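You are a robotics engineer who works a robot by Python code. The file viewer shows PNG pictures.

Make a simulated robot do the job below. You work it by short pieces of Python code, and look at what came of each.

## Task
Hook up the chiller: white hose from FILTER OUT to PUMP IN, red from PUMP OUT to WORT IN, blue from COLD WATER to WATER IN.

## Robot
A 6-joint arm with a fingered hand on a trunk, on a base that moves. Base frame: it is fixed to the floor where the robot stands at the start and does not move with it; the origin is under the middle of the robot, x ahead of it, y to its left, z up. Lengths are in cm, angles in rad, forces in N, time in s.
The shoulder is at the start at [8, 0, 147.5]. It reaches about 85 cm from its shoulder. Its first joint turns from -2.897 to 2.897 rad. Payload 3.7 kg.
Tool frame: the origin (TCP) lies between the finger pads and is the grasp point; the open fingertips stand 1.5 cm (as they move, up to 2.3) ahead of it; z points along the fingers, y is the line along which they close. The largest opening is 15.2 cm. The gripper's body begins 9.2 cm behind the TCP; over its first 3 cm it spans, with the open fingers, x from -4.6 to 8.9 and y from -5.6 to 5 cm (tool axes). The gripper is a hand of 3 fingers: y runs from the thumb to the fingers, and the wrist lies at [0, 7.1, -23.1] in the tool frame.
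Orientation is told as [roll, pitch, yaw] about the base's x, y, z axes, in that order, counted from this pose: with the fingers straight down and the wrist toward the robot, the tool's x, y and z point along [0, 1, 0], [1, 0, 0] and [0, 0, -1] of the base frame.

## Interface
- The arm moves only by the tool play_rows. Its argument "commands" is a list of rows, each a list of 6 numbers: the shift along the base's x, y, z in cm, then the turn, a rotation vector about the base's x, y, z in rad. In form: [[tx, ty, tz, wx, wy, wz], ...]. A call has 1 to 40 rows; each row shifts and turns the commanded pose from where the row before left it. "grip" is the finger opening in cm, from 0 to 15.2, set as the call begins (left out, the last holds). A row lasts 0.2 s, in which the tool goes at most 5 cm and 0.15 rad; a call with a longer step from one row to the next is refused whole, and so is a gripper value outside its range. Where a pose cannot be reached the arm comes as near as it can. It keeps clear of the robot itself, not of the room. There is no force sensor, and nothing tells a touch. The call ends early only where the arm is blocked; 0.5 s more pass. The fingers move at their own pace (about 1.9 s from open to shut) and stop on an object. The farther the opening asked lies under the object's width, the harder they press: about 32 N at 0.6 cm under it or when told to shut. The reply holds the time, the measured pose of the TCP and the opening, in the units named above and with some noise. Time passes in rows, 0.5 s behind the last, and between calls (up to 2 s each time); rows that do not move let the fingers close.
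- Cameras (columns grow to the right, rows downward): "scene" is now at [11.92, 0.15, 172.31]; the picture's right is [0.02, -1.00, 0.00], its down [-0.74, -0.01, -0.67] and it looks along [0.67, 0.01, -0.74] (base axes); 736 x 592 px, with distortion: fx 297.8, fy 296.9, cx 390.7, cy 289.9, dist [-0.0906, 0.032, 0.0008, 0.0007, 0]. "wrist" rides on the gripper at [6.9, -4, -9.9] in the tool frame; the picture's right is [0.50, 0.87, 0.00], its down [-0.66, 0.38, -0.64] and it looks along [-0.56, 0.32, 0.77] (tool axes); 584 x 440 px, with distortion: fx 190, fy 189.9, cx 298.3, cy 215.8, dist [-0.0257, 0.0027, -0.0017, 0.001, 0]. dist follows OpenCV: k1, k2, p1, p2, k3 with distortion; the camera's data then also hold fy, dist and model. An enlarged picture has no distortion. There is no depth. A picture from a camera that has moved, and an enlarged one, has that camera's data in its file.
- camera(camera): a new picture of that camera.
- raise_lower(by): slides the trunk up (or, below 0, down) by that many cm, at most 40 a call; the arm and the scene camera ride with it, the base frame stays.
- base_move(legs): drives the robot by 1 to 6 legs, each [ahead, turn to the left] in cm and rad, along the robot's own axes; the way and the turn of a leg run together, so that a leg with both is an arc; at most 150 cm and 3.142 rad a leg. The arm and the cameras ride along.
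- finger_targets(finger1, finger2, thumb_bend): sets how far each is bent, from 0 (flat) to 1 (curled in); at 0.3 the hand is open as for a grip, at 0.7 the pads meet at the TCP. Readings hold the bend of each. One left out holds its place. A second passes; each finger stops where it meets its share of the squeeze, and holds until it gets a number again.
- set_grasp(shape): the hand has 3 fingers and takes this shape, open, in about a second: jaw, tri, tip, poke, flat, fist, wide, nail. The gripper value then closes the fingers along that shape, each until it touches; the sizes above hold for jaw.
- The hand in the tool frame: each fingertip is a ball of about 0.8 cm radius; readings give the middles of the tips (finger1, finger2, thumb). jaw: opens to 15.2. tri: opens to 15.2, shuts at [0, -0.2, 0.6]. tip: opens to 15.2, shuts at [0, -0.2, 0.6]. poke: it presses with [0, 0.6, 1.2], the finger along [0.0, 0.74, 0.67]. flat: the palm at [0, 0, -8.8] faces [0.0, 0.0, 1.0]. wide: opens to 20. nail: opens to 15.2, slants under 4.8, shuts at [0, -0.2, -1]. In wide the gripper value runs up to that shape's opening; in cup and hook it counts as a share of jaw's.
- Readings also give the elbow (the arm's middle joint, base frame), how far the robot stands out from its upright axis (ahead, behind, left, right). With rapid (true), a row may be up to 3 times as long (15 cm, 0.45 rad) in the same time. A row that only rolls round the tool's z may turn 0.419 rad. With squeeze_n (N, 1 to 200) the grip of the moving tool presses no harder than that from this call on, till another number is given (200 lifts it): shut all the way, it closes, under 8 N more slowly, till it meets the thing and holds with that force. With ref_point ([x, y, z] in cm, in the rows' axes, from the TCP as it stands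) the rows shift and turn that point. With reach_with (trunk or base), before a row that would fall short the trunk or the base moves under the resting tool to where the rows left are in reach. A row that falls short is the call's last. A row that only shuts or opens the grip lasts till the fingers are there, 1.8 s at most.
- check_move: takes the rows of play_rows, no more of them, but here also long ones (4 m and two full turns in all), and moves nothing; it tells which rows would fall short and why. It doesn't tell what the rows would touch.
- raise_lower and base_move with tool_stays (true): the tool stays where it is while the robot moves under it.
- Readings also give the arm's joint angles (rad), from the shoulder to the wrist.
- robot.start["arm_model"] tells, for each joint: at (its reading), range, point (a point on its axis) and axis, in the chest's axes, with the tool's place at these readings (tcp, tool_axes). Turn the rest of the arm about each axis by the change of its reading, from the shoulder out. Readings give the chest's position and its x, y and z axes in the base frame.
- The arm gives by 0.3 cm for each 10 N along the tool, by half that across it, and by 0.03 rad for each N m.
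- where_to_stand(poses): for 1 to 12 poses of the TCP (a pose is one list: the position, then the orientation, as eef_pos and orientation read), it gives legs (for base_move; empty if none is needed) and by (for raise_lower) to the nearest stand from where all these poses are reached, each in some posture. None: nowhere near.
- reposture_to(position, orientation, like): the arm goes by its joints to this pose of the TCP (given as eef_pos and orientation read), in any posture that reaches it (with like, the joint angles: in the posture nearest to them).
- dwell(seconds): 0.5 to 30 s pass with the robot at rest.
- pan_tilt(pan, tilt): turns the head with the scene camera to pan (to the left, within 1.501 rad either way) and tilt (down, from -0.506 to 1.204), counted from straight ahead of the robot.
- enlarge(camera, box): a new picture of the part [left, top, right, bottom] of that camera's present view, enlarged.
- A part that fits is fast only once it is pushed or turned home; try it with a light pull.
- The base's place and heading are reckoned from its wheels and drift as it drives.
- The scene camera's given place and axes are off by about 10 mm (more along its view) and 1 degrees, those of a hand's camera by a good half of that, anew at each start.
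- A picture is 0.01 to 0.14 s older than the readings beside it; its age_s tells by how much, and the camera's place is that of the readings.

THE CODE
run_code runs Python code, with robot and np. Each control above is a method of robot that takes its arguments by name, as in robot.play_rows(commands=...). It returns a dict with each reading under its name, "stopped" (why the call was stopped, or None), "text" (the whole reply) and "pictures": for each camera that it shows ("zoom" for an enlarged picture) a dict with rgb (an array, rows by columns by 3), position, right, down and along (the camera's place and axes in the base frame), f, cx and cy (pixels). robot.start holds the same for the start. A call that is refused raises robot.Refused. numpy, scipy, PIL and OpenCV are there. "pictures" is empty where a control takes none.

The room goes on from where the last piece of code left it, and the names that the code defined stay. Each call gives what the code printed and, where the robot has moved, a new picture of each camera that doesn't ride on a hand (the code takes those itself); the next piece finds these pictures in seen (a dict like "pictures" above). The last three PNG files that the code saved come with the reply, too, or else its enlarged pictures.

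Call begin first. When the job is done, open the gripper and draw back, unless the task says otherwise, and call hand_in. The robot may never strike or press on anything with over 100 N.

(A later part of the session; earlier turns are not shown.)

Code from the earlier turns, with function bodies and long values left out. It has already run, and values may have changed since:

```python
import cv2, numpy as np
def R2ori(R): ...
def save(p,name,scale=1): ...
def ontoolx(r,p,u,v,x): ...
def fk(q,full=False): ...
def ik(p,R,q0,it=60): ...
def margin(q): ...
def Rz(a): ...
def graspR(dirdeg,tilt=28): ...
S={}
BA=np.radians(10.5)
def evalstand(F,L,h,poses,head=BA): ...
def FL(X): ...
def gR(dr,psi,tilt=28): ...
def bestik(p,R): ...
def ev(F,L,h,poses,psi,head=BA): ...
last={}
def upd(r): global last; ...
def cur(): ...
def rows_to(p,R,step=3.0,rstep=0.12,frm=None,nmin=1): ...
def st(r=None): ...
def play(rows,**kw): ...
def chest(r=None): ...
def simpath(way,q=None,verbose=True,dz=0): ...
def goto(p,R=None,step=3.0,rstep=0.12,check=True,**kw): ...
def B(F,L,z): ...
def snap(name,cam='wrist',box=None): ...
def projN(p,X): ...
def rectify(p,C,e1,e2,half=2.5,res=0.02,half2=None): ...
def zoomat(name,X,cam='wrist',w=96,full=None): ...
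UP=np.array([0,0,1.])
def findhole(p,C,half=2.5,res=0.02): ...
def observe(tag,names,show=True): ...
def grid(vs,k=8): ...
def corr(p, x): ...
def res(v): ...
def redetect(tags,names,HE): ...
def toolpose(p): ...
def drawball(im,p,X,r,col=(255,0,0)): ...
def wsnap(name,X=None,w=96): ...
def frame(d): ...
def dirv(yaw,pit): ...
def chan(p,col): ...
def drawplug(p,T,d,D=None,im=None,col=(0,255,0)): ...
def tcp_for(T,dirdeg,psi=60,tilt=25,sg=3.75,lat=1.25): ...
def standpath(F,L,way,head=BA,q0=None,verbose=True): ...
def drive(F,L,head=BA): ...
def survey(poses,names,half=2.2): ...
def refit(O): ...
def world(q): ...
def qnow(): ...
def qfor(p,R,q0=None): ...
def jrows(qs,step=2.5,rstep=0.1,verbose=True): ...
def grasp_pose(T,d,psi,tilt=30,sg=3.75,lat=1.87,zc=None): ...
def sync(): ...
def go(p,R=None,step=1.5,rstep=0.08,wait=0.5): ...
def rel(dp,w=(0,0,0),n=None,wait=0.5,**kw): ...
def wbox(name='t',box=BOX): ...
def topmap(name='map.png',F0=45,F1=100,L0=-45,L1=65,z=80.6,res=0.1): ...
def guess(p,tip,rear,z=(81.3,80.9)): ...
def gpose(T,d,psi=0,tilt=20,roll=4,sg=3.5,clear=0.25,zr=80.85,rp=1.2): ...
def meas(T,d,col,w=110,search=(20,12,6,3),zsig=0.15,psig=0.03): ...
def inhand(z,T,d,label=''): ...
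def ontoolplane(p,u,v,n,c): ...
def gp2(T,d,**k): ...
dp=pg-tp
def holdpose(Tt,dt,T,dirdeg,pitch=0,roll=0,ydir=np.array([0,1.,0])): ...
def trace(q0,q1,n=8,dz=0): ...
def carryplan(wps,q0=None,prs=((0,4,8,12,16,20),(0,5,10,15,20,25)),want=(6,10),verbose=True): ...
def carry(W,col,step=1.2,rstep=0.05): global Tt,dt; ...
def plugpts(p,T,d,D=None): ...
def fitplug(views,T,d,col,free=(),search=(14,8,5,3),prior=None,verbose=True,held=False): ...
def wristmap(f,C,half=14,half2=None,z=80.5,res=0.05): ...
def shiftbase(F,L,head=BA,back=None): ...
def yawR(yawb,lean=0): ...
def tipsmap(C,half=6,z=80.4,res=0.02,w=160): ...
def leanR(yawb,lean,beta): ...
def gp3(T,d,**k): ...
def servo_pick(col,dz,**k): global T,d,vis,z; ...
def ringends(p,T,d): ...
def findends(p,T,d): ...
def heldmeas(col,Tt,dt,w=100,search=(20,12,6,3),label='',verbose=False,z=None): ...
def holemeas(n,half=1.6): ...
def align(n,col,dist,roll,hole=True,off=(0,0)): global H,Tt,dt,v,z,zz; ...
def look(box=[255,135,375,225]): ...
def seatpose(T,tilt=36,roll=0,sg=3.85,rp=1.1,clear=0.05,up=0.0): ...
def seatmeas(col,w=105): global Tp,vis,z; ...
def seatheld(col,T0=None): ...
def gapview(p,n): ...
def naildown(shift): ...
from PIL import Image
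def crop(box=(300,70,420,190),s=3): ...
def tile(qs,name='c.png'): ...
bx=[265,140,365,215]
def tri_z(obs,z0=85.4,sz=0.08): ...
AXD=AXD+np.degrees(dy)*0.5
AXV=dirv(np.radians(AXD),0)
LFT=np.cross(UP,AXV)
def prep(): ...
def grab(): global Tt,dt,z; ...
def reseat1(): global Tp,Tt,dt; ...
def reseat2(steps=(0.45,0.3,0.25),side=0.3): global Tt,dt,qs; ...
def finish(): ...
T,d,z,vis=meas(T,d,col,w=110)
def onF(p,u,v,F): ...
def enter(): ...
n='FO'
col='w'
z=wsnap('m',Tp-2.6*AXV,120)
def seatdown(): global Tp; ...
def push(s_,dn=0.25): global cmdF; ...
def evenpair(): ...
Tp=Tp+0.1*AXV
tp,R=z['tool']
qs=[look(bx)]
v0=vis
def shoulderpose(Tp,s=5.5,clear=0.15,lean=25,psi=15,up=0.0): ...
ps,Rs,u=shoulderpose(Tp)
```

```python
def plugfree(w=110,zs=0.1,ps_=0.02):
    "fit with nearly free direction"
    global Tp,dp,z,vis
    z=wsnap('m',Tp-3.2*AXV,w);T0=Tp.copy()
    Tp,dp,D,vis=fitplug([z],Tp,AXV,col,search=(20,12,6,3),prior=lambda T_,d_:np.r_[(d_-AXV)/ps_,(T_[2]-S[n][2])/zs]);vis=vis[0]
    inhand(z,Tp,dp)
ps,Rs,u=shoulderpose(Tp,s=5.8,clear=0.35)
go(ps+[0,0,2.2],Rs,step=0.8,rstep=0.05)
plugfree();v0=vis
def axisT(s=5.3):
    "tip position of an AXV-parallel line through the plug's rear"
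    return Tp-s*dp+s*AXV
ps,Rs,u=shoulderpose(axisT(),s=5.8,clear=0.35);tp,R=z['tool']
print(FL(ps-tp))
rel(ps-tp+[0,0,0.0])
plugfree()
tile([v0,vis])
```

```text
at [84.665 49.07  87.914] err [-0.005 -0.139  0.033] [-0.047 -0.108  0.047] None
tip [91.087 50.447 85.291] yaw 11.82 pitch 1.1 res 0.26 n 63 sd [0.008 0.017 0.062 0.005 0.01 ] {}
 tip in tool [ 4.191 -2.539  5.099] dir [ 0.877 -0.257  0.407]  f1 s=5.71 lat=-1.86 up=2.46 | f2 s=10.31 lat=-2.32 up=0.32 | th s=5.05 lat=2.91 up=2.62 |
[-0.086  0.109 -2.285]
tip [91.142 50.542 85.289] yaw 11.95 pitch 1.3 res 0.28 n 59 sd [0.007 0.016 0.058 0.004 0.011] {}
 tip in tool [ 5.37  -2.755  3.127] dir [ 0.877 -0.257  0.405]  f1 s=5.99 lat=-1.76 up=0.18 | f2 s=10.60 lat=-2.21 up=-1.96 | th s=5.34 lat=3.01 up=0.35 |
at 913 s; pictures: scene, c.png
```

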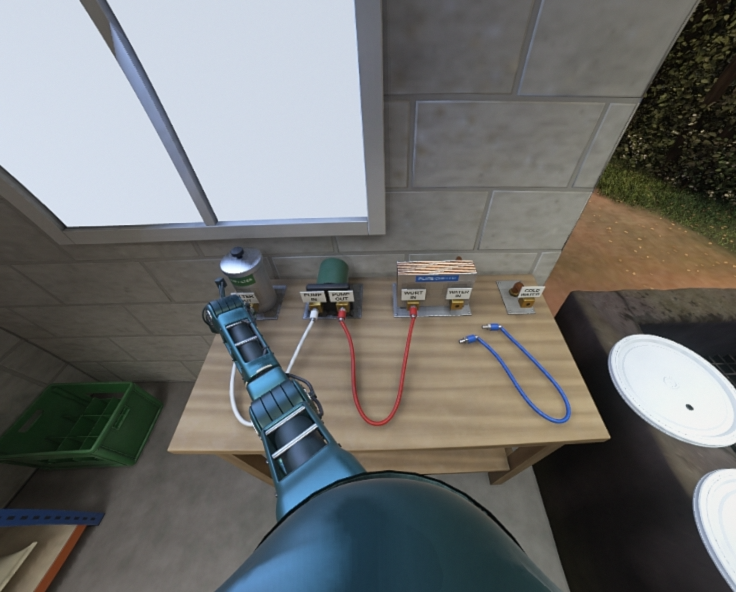

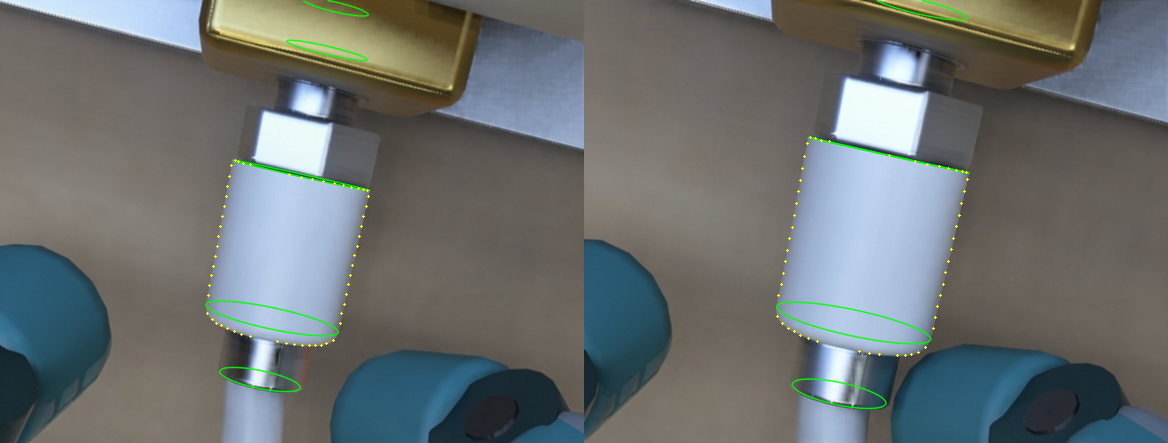

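```python
rel(0.45*AXV+0.3*LFT+[0,0,-0.12])
upd(robot.finger_targets(thumb_bend=0.6))
plugfree();v0=vis
Tt,dt=inhand(z,Tp,AXV)
rel(0.3*LFT)
upd(robot.finger_targets(thumb_bend=0.7))
plugfree()
tile([v0,vis])
```

```text
tip [91.114 50.574 85.334] yaw 10.8 pitch 0.94 res 0.32 n 53 sd [0.01  0.018 0.067 0.005 0.014] {}
 tip in tool [ 5.048 -2.3    2.952] dir [ 0.88  -0.238  0.411]  f1 s=5.38 lat=-1.47 up=-0.08 | f2 s=10.08 lat=-2.06 up=-2.01 | th s=5.32 lat=1.73 up=0.17 |
 tip in tool [ 5.048 -2.3    2.952] dir [ 0.874 -0.232  0.426]  f1 s=5.37 lat=-1.49 up=-0.16 | f2 s=10.04 lat=-2.10 up=-2.17 | th s=5.33 lat=1.71 up=0.08 |
tip [91.134 50.681 85.32 ] yaw 14.73 pitch -1.21 res 0.44 n 51 sd [0.011 0.022 0.064 0.006 0.015] {}
 tip in tool [ 5.644 -1.984  2.67 ] dir [ 0.848 -0.301  0.436]  f1 s=5.14 lat=-1.05 up=-0.76 | f2 s=10.42 lat=-0.87 up=-2.77 | th s=6.19 lat=0.50 up=-0.62 |
at 918 s; pictures: scene, c.png
```

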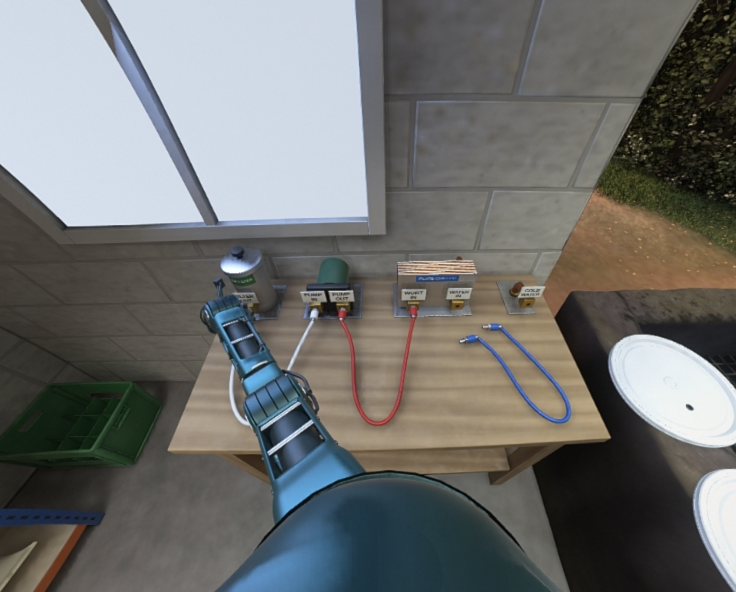

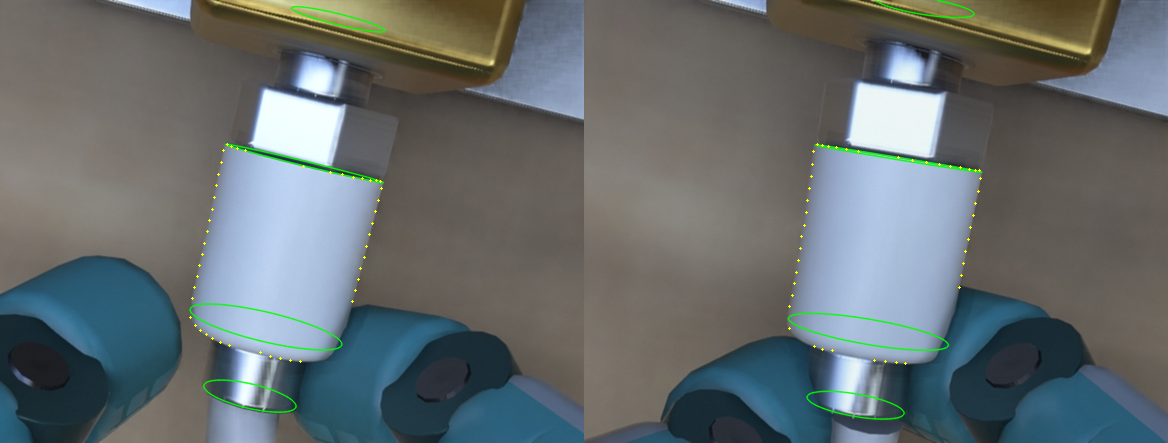

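```python
print(last['fingertips'],FL(last['eef_pos']))
upd(robot.finger_targets(thumb_bend=0.54,finger1=0.67))
rel(-0.4*LFT-0.25*AXV+[0,0,0.25])
upd(robot.finger_targets(finger1=0.70));print(last['fingertips'])
plugfree();v0=vis
save(vis,'v.png')
```

```text
[[1.3, 0.65, 1.14], [-4.08, 2.3, 0.64], [-0.02, -0.52, 0.51]] [84.792 50.056 85.23 ]
[[0.77, 0.36, 0.58], [-4.08, 2.3, 0.64], [0.05, -3.82, 0.66]]
tip [91.103 50.522 85.223] yaw 11.68 pitch 1.1 res 0.41 n 59 sd [0.01  0.02  0.077 0.005 0.013] {}
 tip in tool [ 5.042 -2.473  3.113] dir [ 0.876 -0.253  0.41 ]  f1 s=5.50 lat=-1.53 up=0.32 | f2 s=10.22 lat=-2.07 up=-1.86 | th s=5.04 lat=2.69 up=0.40 |
at 922 s; pictures: scene, v.png
```

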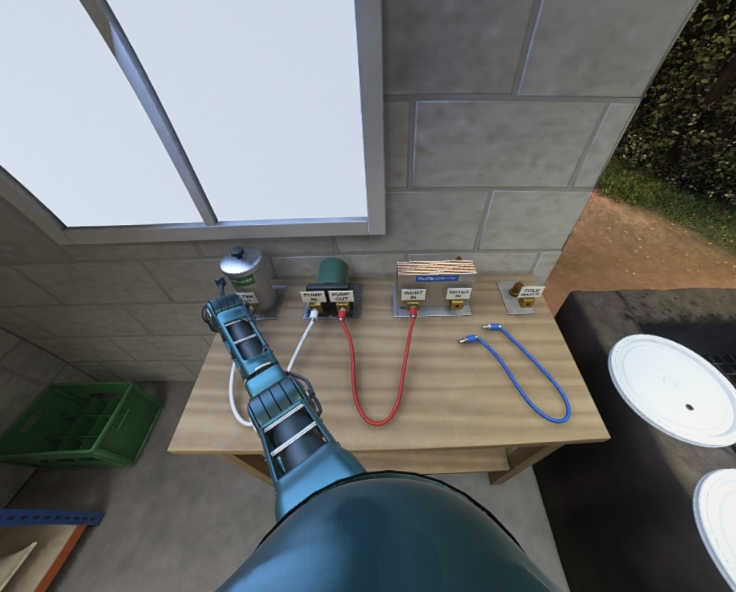

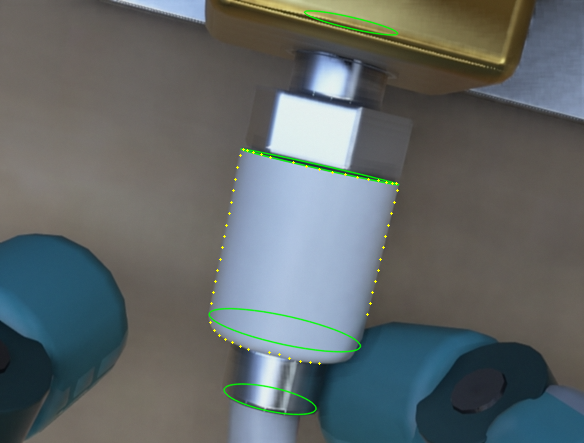

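```python
rel(0.3*LFT+[0,0,-0.1]-0.1*AXV)
upd(robot.finger_targets(thumb_bend=0.635));print(last['fingertips'])
plugfree();v0=vis
rel(0.4*AXV);print(last['fingertips'],FL(last['eef_pos']))
plugfree()
tile([v0,vis])
```

```text
[[0.67, 0.38, 0.7], [-4.08, 2.3, 0.64], [-0.06, -2.21, 0.6]]
tip [91.089 50.511 85.322] yaw 10.17 pitch 2.18 res 0.2 n 57 sd [0.009 0.016 0.058 0.004 0.013] {}
 tip in tool [ 5.257 -2.236  3.179] dir [ 0.891 -0.231  0.392]  f1 s=5.66 lat=-1.38 up=0.28 | f2 s=10.36 lat=-2.04 up=-1.66 | th s=5.75 lat=1.31 up=0.36 |
[[1.01, 0.67, 0.53], [-4.08, 2.3, 0.64], [0.09, -2.12, 0.59]] [85.09  49.635 85.55 ]
tip [91.114 50.493 85.247] yaw 11.06 pitch 0.62 res 0.29 n 43 sd [0.019 0.025 0.107 0.007 0.03 ] {}
 tip in tool [ 5.058 -2.147  2.99 ] dir [ 0.877 -0.243  0.414]  f1 s=5.25 lat=-1.63 up=0.32 | f2 s=10.07 lat=-1.85 up=-1.99 | th s=5.36 lat=1.30 up=0.20 |
at 926 s; pictures: scene, c.png
```

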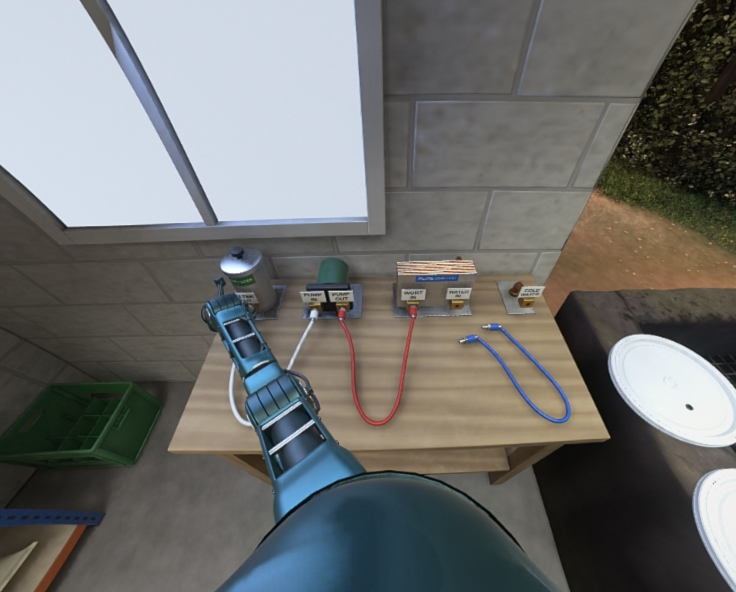

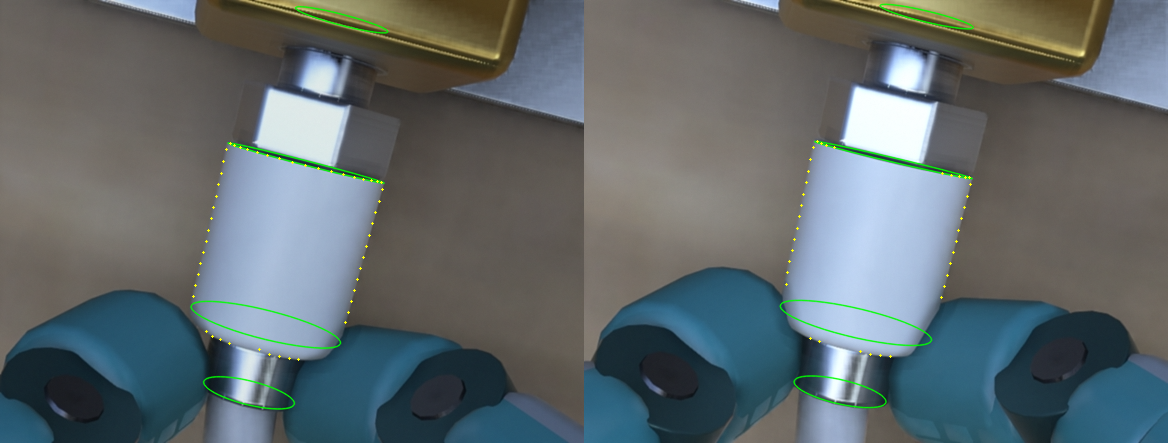

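```python
upd(robot.finger_targets(finger1=0.73,thumb_bend=0.66));print(last['fingertips'],last['bend'],FL(last['eef_pos']))
plugfree();v0=vis
rel(0.35*AXV);print(last['fingertips'],FL(last['eef_pos']))
plugfree()
tile([v0,vis])
```

```text
[[0.76, 0.38, 0.5], [-4.08, 2.3, 0.64], [0.0, -1.83, 0.86]] [0.7, 0.5, 0.66] [84.786 49.803 85.87 ]
tip [91.119 50.521 85.308] yaw 11.77 pitch 3.4 res 0.16 n 48 sd [0.007 0.014 0.052 0.004 0.012] {}
 tip in tool [ 5.056 -2.148  3.093] dir [ 0.891 -0.262  0.371]  f1 s=5.45 lat=-1.21 up=0.62 | f2 s=10.22 lat=-1.70 up=-1.43 | th s=5.42 lat=1.12 up=0.23 |
[[0.44, 0.33, 0.41], [-4.08, 2.3, 0.64], [-0.04, -2.01, 0.67]] [85.092 49.482 85.61 ]
tip [91.099 50.504 85.236] yaw 11.04 pitch 3.6 res 0.09 n 45 sd [0.008 0.015 0.063 0.004 0.015] {}
 tip in tool [ 4.913 -2.205  2.952] dir [ 0.897 -0.249  0.365]  f1 s=5.57 lat=-1.24 up=0.55 | f2 s=10.03 lat=-1.94 up=-1.44 | th s=5.32 lat=1.14 up=0.36 |
at 928 s; pictures: scene, c.png
```

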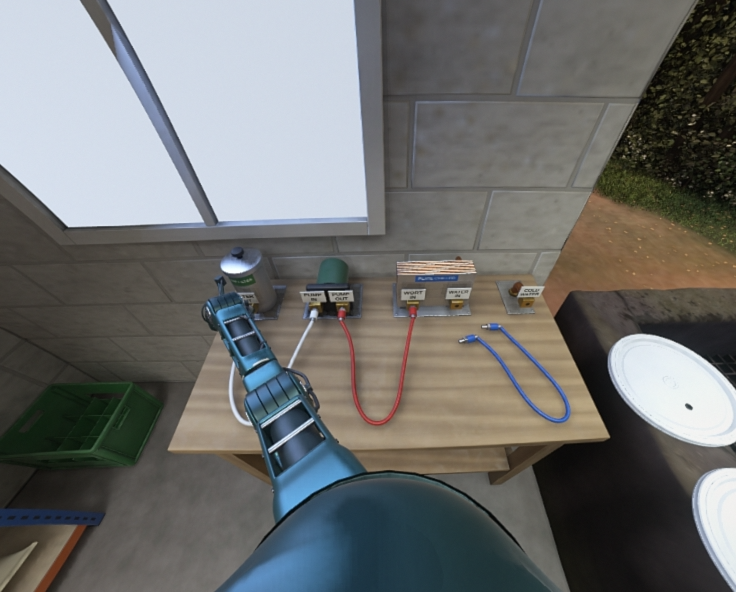

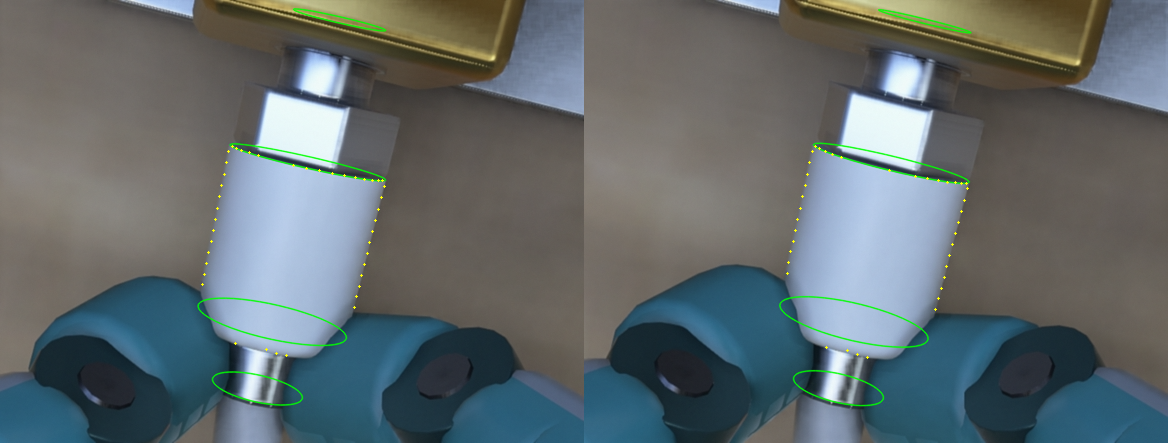

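```python
vs=[]
def pstep(a,up=0,lf=0):
    rel(a*AXV+up*UP+lf*LFT);print(last['fingertips'][0],last['fingertips'][2],FL(last['eef_pos']))
    plugfree();vs.append(vis)
pstep(0.25,0.15);pstep(0.25,0.05)
tile(vs)
```

```text
[0.48, 0.26, 0.45] [0.03, -1.91, 0.86] [85.126 49.608 85.86 ]
tip [91.166 50.503 85.141] yaw 10.89 pitch 3.98 res 0.09 n 49 sd [0.008 0.014 0.059 0.004 0.013] {}
 tip in tool [ 4.958 -2.174  2.991] dir [ 0.901 -0.249  0.354]  f1 s=5.54 lat=-1.15 up=0.62 | f2 s=10.09 lat=-1.91 up=-1.31 | th s=5.26 lat=1.06 up=0.28 |
[0.44, 0.18, 0.4] [0.01, -2.06, 0.75] [85.128 49.567 85.73 ]
tip [90.982 50.43  85.203] yaw 10.08 pitch 3.44 res 0.15 n 38 sd [0.012 0.02  0.101 0.005 0.028] {}
 tip in tool [ 4.852 -2.196  2.87 ] dir [ 0.903 -0.233  0.36 ]  f1 s=5.43 lat=-1.20 up=0.55 | f2 s=9.92 lat=-2.12 up=-1.44 | th s=5.17 lat=1.07 up=0.28 |
at 930 s; pictures: scene, c.png
```

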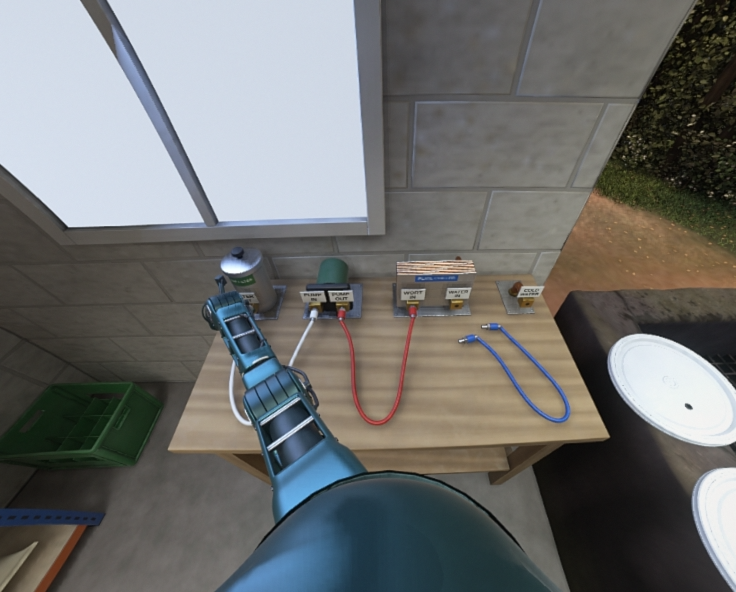

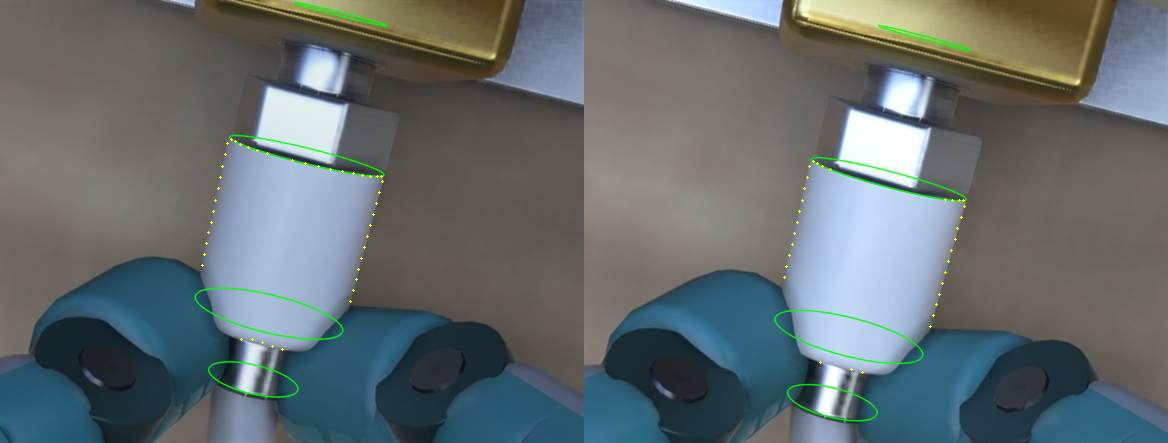

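```python
vs=[]
pstep(0.3,0.05);pstep(0.0,0.15)
tile(vs)
```

```text
[0.44, 0.18, 0.4] [-0.01, -1.96, 0.9] [85.197 49.666 85.81 ]
tip [91.203 50.539 85.298] yaw 9.75 pitch 4.31 res 0.03 n 46 sd [0.008 0.014 0.053 0.004 0.013] {}
 tip in tool [ 4.911 -2.111  2.896] dir [ 0.912 -0.225  0.342]  f1 s=5.45 lat=-1.16 up=0.66 | f2 s=9.97 lat=-2.12 up=-1.25 | th s=5.21 lat=1.03 up=0.24 |
[0.44, 0.18, 0.4] [-0.01, -1.96, 0.9] [85.229 49.67  85.77 ]
tip [91.208 50.544 85.297] yaw 9.82 pitch 4.13 res 0.08 n 44 sd [0.008 0.014 0.054 0.004 0.014] {}
 tip in tool [ 4.905 -2.12   2.908] dir [ 0.91  -0.227  0.346]  f1 s=5.45 lat=-1.16 up=0.65 | f2 s=9.97 lat=-2.10 up=-1.27 | th s=5.21 lat=1.03 up=0.23 |
at 933 s; pictures: scene, c.png
```

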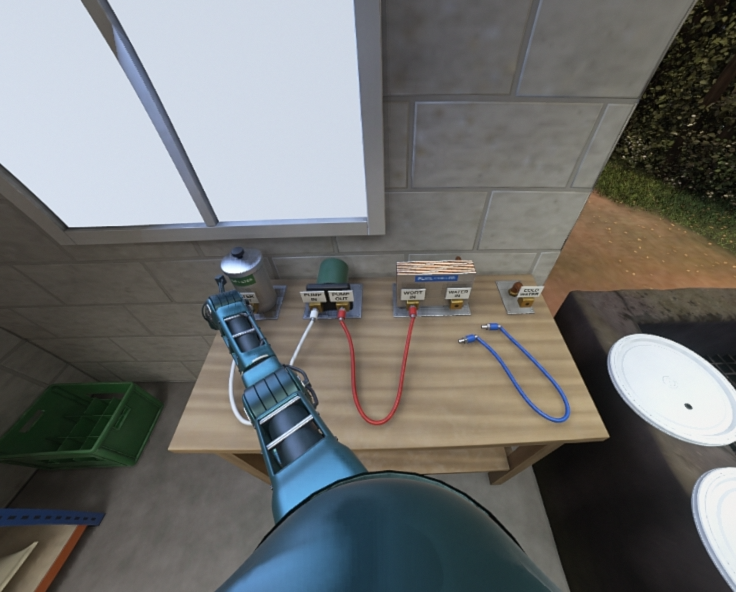

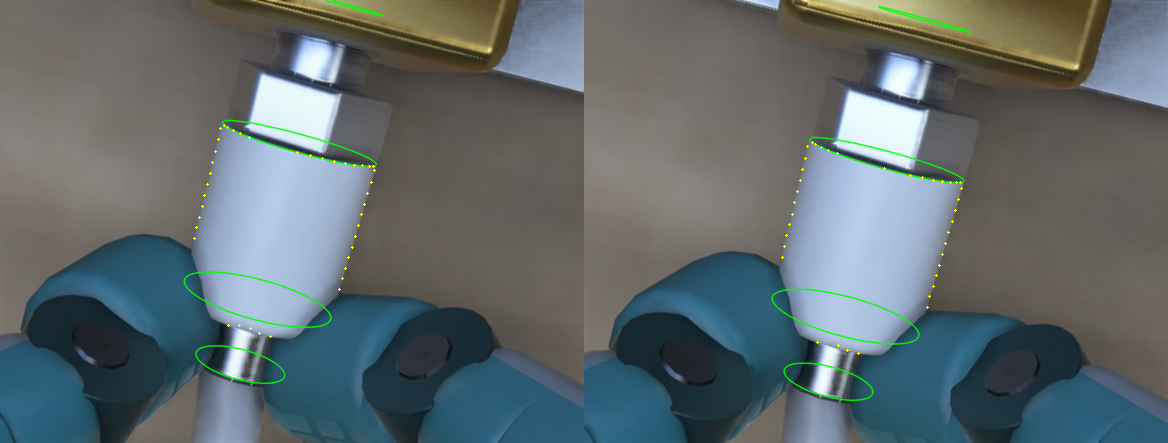

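```python
vs=[]
for i in range(4): pstep(0.0,-0.17)
tile([v[:300,100:520] for v in vs])
```

```text
[0.44, 0.18, 0.4] [-0.01, -1.96, 0.9] [85.229 49.67  85.77 ]
tip [91.21  50.544 85.292] yaw 9.87 pitch 4.2 res 0.14 n 46 sd [0.008 0.014 0.054 0.004 0.013] {}
 tip in tool [ 4.904 -2.121  2.914] dir [ 0.911 -0.228  0.344]  f1 s=5.46 lat=-1.15 up=0.67 | f2 s=9.97 lat=-2.10 up=-1.25 | th s=5.21 lat=1.04 up=0.24 |
[0.44, 0.18, 0.4] [-0.01, -1.96, 0.9] [85.227 49.66  85.75 ]
tip [91.175 50.547 85.271] yaw 9.87 pitch 4.37 res 0.07 n 48 sd [0.008 0.014 0.055 0.004 0.013] {}
 tip in tool [ 4.907 -2.127  2.901] dir [ 0.911 -0.229  0.344]  f1 s=5.46 lat=-1.16 up=0.66 | f2 s=9.97 lat=-2.09 up=-1.26 | th s=5.20 lat=1.03 up=0.23 |
[0.44, 0.18, 0.4] [-0.01, -1.96, 0.9] [85.239 49.668 85.72 ]
tip [91.18  50.551 85.273] yaw 9.85 pitch 4.65 res 0.11 n 46 sd [0.008 0.014 0.057 0.004 0.014] {}
 tip in tool [ 4.913 -2.128  2.874] dir [ 0.912 -0.23   0.341]  f1 s=5.45 lat=-1.15 up=0.64 | f2 s=9.98 lat=-2.09 up=-1.26 | th s=5.20 lat=1.04 up=0.22 |
[0.44, 0.18, 0.4] [-0.01, -1.96, 0.9] [85.144 49.594 85.6  ]
tip [91.218 50.483 85.262] yaw 9.84 pitch 4.55 res 0.15 n 40 sd [0.009 0.016 0.07  0.005 0.019] {}
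 tip in tool [ 4.913 -2.128  2.87 ] dir [ 0.91  -0.23   0.344]  f1 s=5.45 lat=-1.15 up=0.62 | f2 s=9.97 lat=-2.08 up=-1.30 | th s=5.20 lat=1.04 up=0.20 |
at 936 s; pictures: scene, c.png
```

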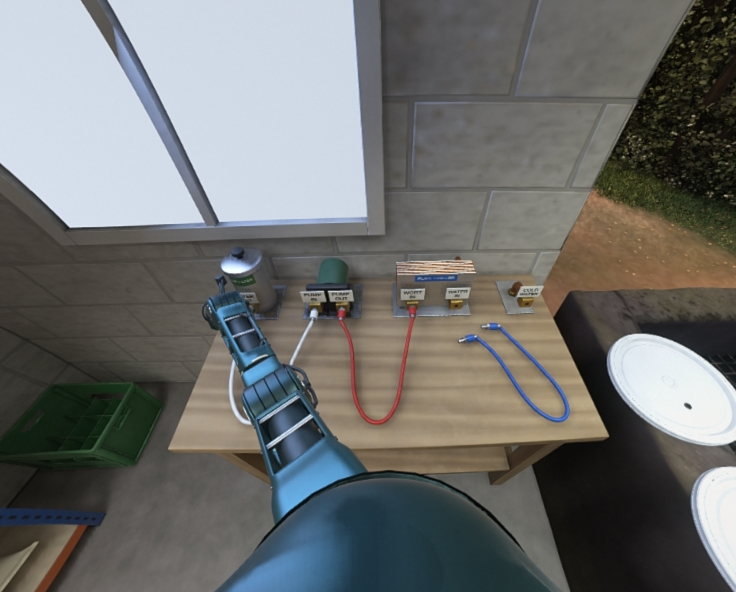

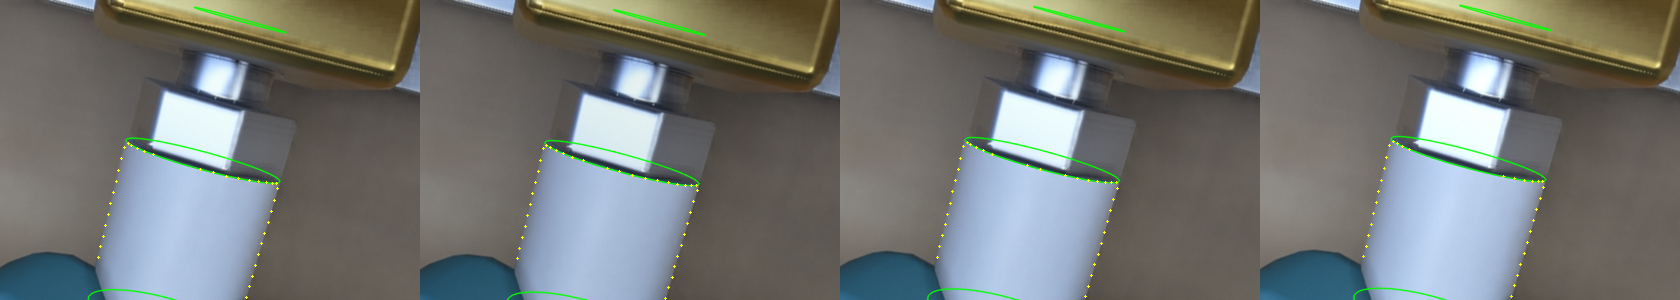

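```python
def ang(): return np.degrees(np.arctan2(dp[1],dp[0])),np.degrees(np.arcsin(dp[2]))
vs=[]
pstep(-0.6,0.5)
for i in range(3):
    y_,p_=ang()
    pstep(0.0,np.clip(0.094*p_,-0.3,0.3),np.clip(0.094*(y_-10.8),-0.15,0.15))
tile([v[:,100:520] for v in vs])
```

```text
[0.44, 0.18, 0.4] [-0.01, -1.96, 0.9] [85.152 49.583 85.73 ]
tip [91.132 50.446 85.298] yaw 10.05 pitch 3.73 res 0.12 n 46 sd [0.008 0.014 0.052 0.004 0.013] {}
 tip in tool [ 4.899 -2.135  2.967] dir [ 0.904 -0.233  0.357]  f1 s=5.49 lat=-1.13 up=0.64 | f2 s=9.99 lat=-2.04 up=-1.34 | th s=5.22 lat=1.05 up=0.22 |
[0.42, 0.35, 0.44] [-0.01, -1.96, 0.9] [85.187 49.718 85.82 ]
tip [91.177 50.417 85.262] yaw 10.36 pitch 3.09 res 0.09 n 50 sd [0.008 0.014 0.055 0.004 0.012] {}
 tip in tool [ 4.878 -2.147  3.028] dir [ 0.9   -0.237  0.365]  f1 s=5.55 lat=-1.28 up=0.60 | f2 s=9.99 lat=-2.02 up=-1.35 | th s=5.22 lat=1.06 up=0.24 |
[0.49, 0.34, 0.52] [-0.01, -1.96, 0.9] [85.266 49.541 86.07 ]
tip [91.07  50.461 85.283] yaw 11.15 pitch 0.77 res 0.16 n 43 sd [0.01  0.016 0.059 0.004 0.016] {}
 tip in tool [ 4.794 -2.187  3.195] dir [ 0.883 -0.245  0.4  ]  f1 s=5.49 lat=-1.28 up=0.53 | f2 s=9.96 lat=-1.96 up=-1.55 | th s=5.22 lat=1.07 up=0.22 |
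[0.49, 0.34, 0.52] [-0.01, -1.96, 0.9] [85.264 49.531 86.07 ]
tip [91.072 50.464 85.282] yaw 11.26 pitch 0.78 res 0.17 n 44 sd [0.01  0.015 0.057 0.004 0.014] {}
 tip in tool [ 4.79  -2.189  3.206] dir [ 0.883 -0.247  0.4  ]  f1 s=5.49 lat=-1.27 up=0.54 | f2 s=9.96 lat=-1.94 up=-1.54 | th s=5.22 lat=1.07 up=0.23 |
at 940 s; pictures: scene, c.png
```

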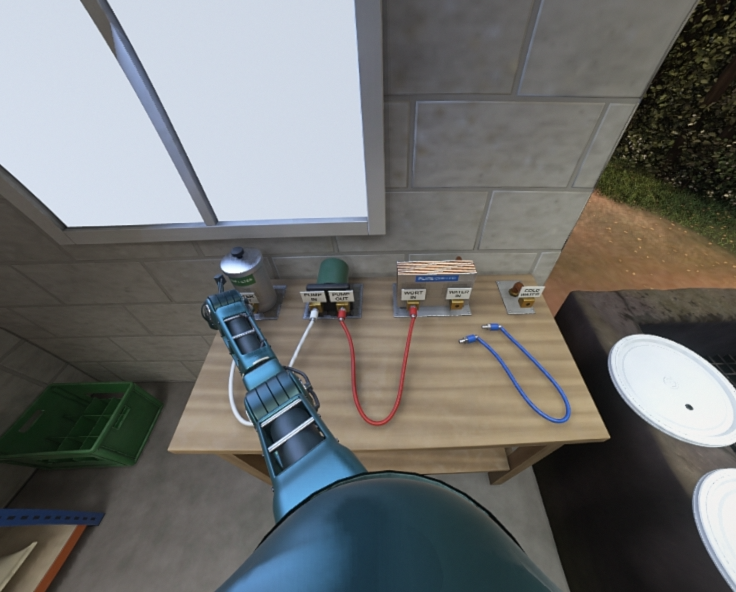

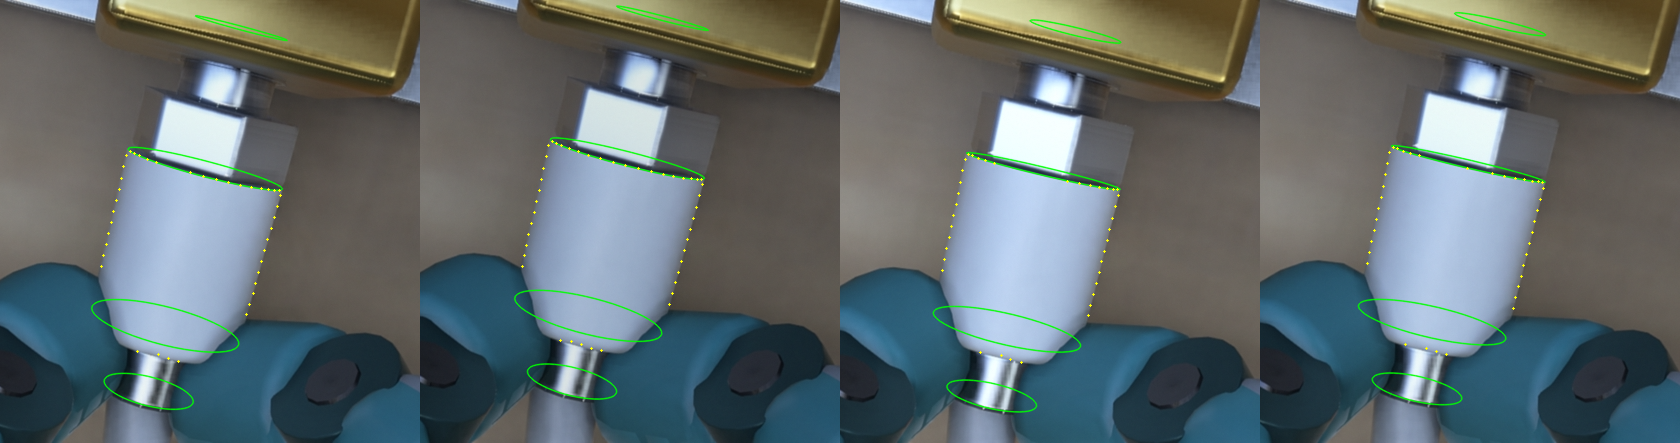

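```python
vs=[]
def fbpush(k,a=0.2,ff=0.1,y0=10.8,p0=0.0):
    for i in range(k):
        y_,p_=ang();T0=Tp.copy()
        pstep(a,ff+np.clip(0.094*(p_-p0),-0.25,0.25),np.clip(0.094*(y_-y0),-0.15,0.15))
        print('   depth',round((Tp-S[n])@AXV,2))
        if (Tp-T0)@AXV>0.25: break
fbpush(3)
tile([v[:,100:520] for v in vs])
```

```text
[0.49, 0.34, 0.52] [-0.01, -1.96, 0.9] [85.194 49.483 86.22 ]
tip [91.095 50.533 85.389] yaw 11.19 pitch -0.47 res 0.13 n 43 sd [0.01  0.016 0.062 0.004 0.015] {}
 tip in tool [ 4.751 -2.176  3.292] dir [ 0.876 -0.244  0.417]  f1 s=5.50 lat=-1.28 up=0.54 | f2 s=9.93 lat=-1.95 up=-1.62 | th s=5.22 lat=1.07 up=0.23 |
   depth 0.82
[0.49, 0.34, 0.52] [-0.01, -1.96, 0.9] [85.241 49.515 86.26 ]
tip [91.146 50.452 85.315] yaw 10.88 pitch -0.78 res 0.07 n 43 sd [0.01  0.015 0.054 0.004 0.014] {}
 tip in tool [ 4.757 -2.16   3.294] dir [ 0.876 -0.24   0.417]  f1 s=5.50 lat=-1.28 up=0.54 | f2 s=9.92 lat=-1.98 up=-1.62 | th s=5.23 lat=1.07 up=0.23 |
   depth 0.87
[0.48, 0.26, 0.54] [-0.01, -1.96, 0.9] [85.651 49.531 86.19 ]
tip [-29.377  78.715  85.302] yaw 10.58 pitch -0.0 res 0.0 n 4 sd [0.   0.   0.1  0.02 0.02] {}
 tip in tool [-109.152   -0.938  -46.104] dir [ 0.882 -0.237  0.407]  f1 s=-115.43 lat=-29.56 up=0.61 | f2 s=-110.96 lat=-30.36 up=-1.49 | th s=-115.67 lat=-27.29 up=0.30 |
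   depth -119.61
at 944 s; pictures: scene, c.png
```

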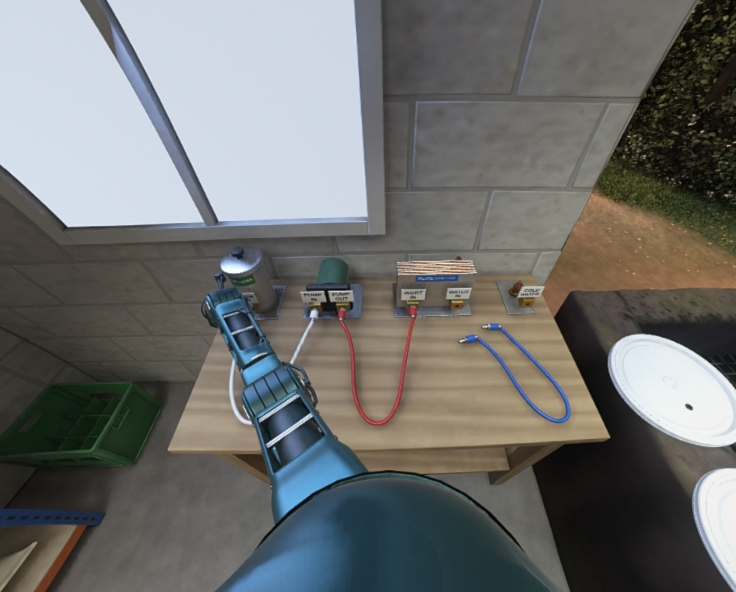

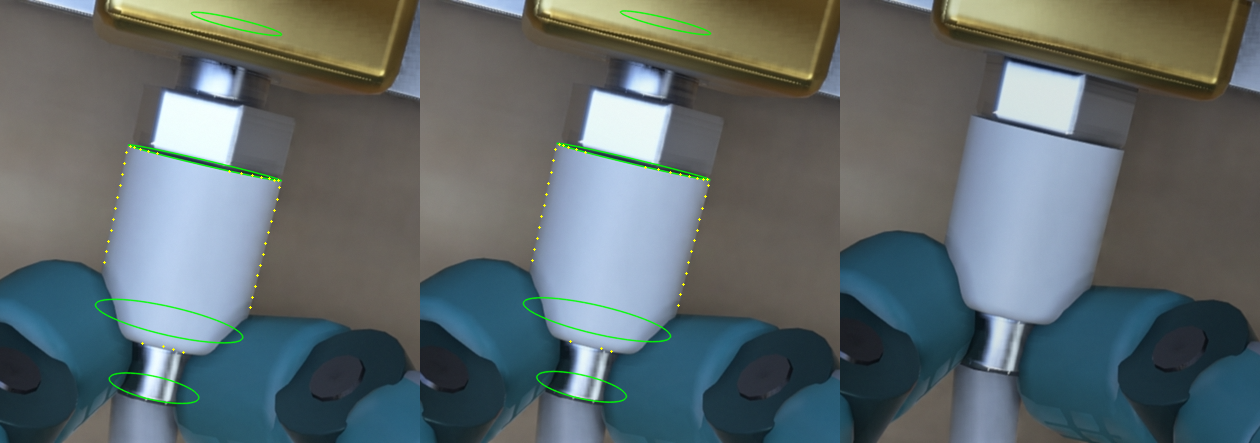

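```python
Tp=S[n]+1.35*AXV;dp=AXV.copy()
rel(-0.65*AXV-0.3*UP);q0=wsnap('m',Tp-2.6*AXV,110);print(FL(last['eef_pos']))
rel(-0.35*AXV-0.15*UP);q1=wsnap('m',Tp-2.6*AXV,110);print(FL(last['eef_pos']))
upd(robot.finger_targets(finger1=0.665,thumb_bend=0.54))
rel(-0.3*AXV-0.2*LFT+[0,0,0.3]);rel([0,0,2.5]-0.5*AXV)
q2=wsnap('m',Tp-2.6*AXV,110)
tile([q0,q1,q2])
```

```text
[85.481 49.715 86.23 ]
[85.444 49.732 86.22 ]
at 950 s; pictures: scene, c.png
```

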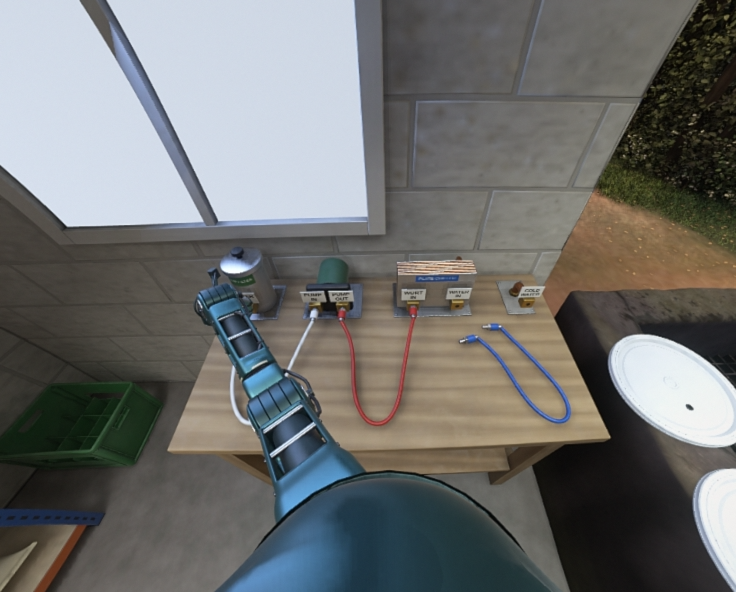

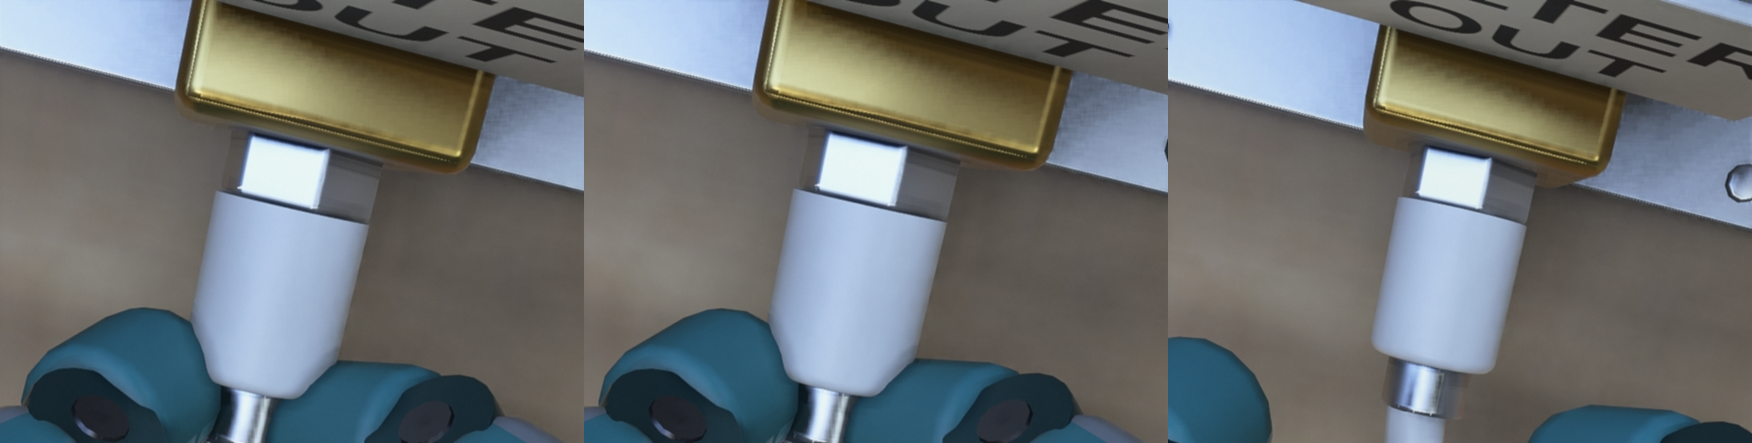

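```python
def plugfree(w=110,zs=0.1,ps_=0.02):
    global Tp,dp,z,vis
    z=wsnap('m',Tp-3.0*AXV,w);best=None
    for sh in (0,0.45,-0.3):
        try:
            T1,d1,D,v=fitplug([z],Tp+sh*AXV,AXV,col,search=(20,12,6,3),prior=lambda T_,d_:np.r_[(d_-AXV)/ps_,(T_[2]-S[n][2])/zs],verbose=False)
        except Exception as e: continue
        m=sum(len(x) for x in D) if isinstance(D,(list,tuple)) else len(D)
        if np.linalg.norm(T1-Tp)<0.9 and (best is None or m>best[0]+4): best=(m,T1,d1,v[0])
    if best is None: print('fit failed');vis=z['rgb'];return False
    m,Tp,dp,vis=best
    print('n',m,'depth %.2f yaw %.1f pitch %.1f'%((Tp-S[n])@AXV,*ang()),end='');inhand(z,Tp,dp);return True
```

```text
at 950 s; pictures: none, as the robot has not moved
```

```python
def plugfree(w=110,zs=0.1,ps_=0.02):
    global Tp,dp,z,vis
    z=wsnap('m',Tp-3.0*AXV,w);best=None
    for sh in (0,0.45,-0.3):
        try:
            T1,d1,D,v=fitplug([z],Tp+sh*AXV,AXV,col,search=(20,12,6,3),prior=lambda T_,d_:np.r_[(d_-AXV)/ps_,(T_[2]-S[n][2])/zs],verbose=False)
        except Exception as e: continue
        m=int((v[0]==np.array([255,255,0])).all(2).sum()/5)
        if np.linalg.norm(T1-Tp)<0.9 and (best is None or m>best[0]+3): best=(m,T1,d1,v[0])
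    if best is None: print('fit failed');vis=z['rgb'];return False
    m,Tp,dp,vis=best
    print('n',m,'depth %.2f yaw %.1f pitch %.1f'%((Tp-S[n])@AXV,*ang()),end='');inhand(z,Tp,dp);return True
def straddle():
    global Tp,dp
    Tp=S[n]+1.1*AXV;dp=AXV.copy()
    upd(robot.finger_targets(finger1=0.66,finger2=0.5,thumb_bend=0.54));upd(robot.finger_targets(finger1=0.70))
    ps,Rs,u=shoulderpose(Tp,s=5.8,clear=0.45)
    simpath([(ps+[0,0,6]-2*AXV,Rs),(ps,Rs),(ps+2*AXV,Rs)])
    go(ps+[0,0,6]-2*AXV,Rs,step=2.5);go(ps+[0,0,2.2],Rs,step=1)
    assert plugfree();v0=vis
    ps,Rs,u=shoulderpose(axisT(),s=5.7,clear=0.35,up=0.1);tp,R=z['tool']
    rel(ps-tp)
    plugfree()
    tile([v0,vis])
rel([0,0,3.5]-2*AXV)
n='PI';col='w'
straddle()
```

```text
[76.1 43.8 91.8] [-0.337  0.477  0.     1.751  0.463 -1.443  2.122] minmargin 0.56 sing 1.17 True
   [78.  44.1 85.8] [-0.322  0.459  0.     1.535  0.499 -1.241  2.   ] minmargin 0.63 sing 1.24 True
   [80.  44.5 85.8] [-0.309  0.516  0.     1.436  0.515 -1.21   1.967] minmargin 0.8 sing 1.21 True
at [82.601 29.188 91.796] err [-0.179  0.025 -0.017] [ 0.039 -0.203  0.21 ] None
at [84.906 29.222 88.084] err [0.126 0.056 0.071] [ 0.045  0.382 -0.391] None
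n 49 depth 1.12 yaw 9.4 pitch -0.1 tip in tool [ 4.218 -2.582  5.12 ] dir [ 0.88  -0.223  0.419]  f1 s=5.66 lat=-2.09 up=2.40 | f2 s=10.27 lat=-2.70 up=0.18 | th s=5.35 lat=2.32 up=2.54 |
n 53 depth 1.18 yaw 9.2 pitch -0.3 tip in tool [ 5.022 -2.437  3.669] dir [ 0.88  -0.221  0.421]  f1 s=5.73 lat=-1.75 up=0.76 | f2 s=10.33 lat=-2.36 up=-1.47 | th s=5.43 lat=2.66 up=0.90 |
at 960 s; pictures: scene, c.png
```

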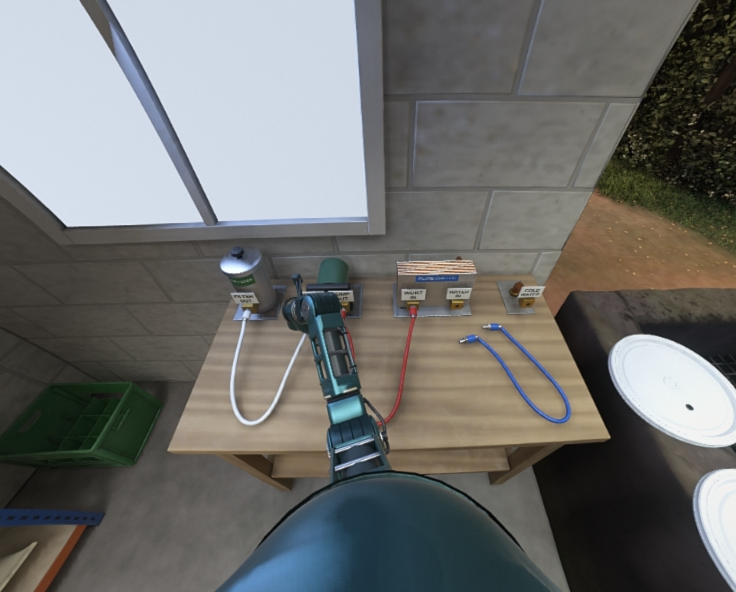

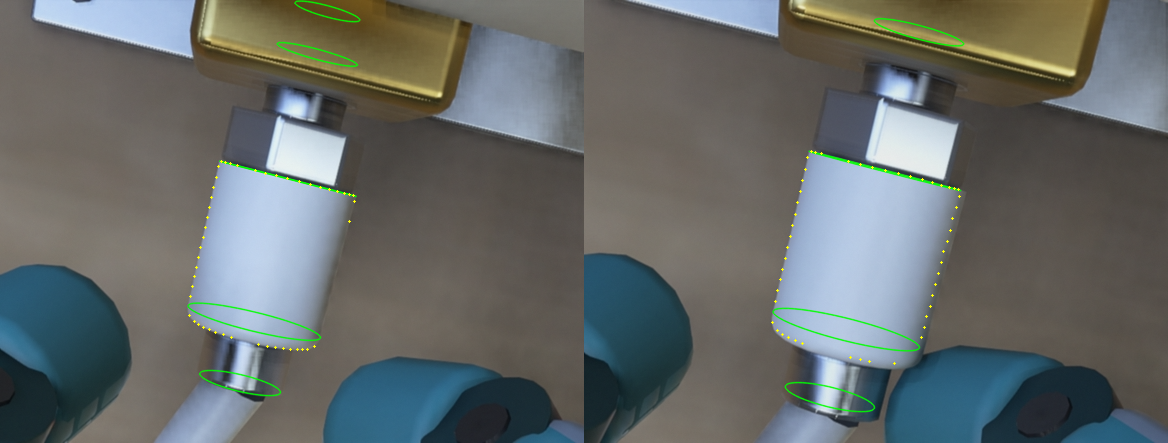

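```python
im=z['rgb'].astype(float)
print(im[260,340:375:2].round(0))
sl,rd,teal=chan(z,'w');print(sl[260,340:375:2].round(0))
a=im[...,2]-im[...,0]
Image.fromarray(np.hstack([np.clip(sl*255/sl.max(),0,255),np.clip((a+40)*3,0,255)]).astype(np.uint8)).save('v.png')
```

```text
[[141. 154. 174.]
 [137. 150. 169.]
 [134. 146. 164.]
 [129. 139. 155.]
 [124. 134. 146.]
 [118. 127. 138.]
 [114. 121. 131.]
 [109. 115. 121.]
 [104. 110. 114.]
 [ 99. 103. 103.]
 [ 93.  94.  92.]
 [ 92.  90.  87.]
 [ 91.  87.  81.]
 [ 89.  82.  77.]
 [ 89.  82.  77.]
 [ 87.  82.  75.]
 [ 87.  82.  76.]
 [ 88.  81.  76.]]
[174. 169. 163. 155. 146. 138. 130. 122. 113. 102.  92.  87.  81.  77.
  76.  76.  76.  75.]
at 960 s; pictures: v.png
```

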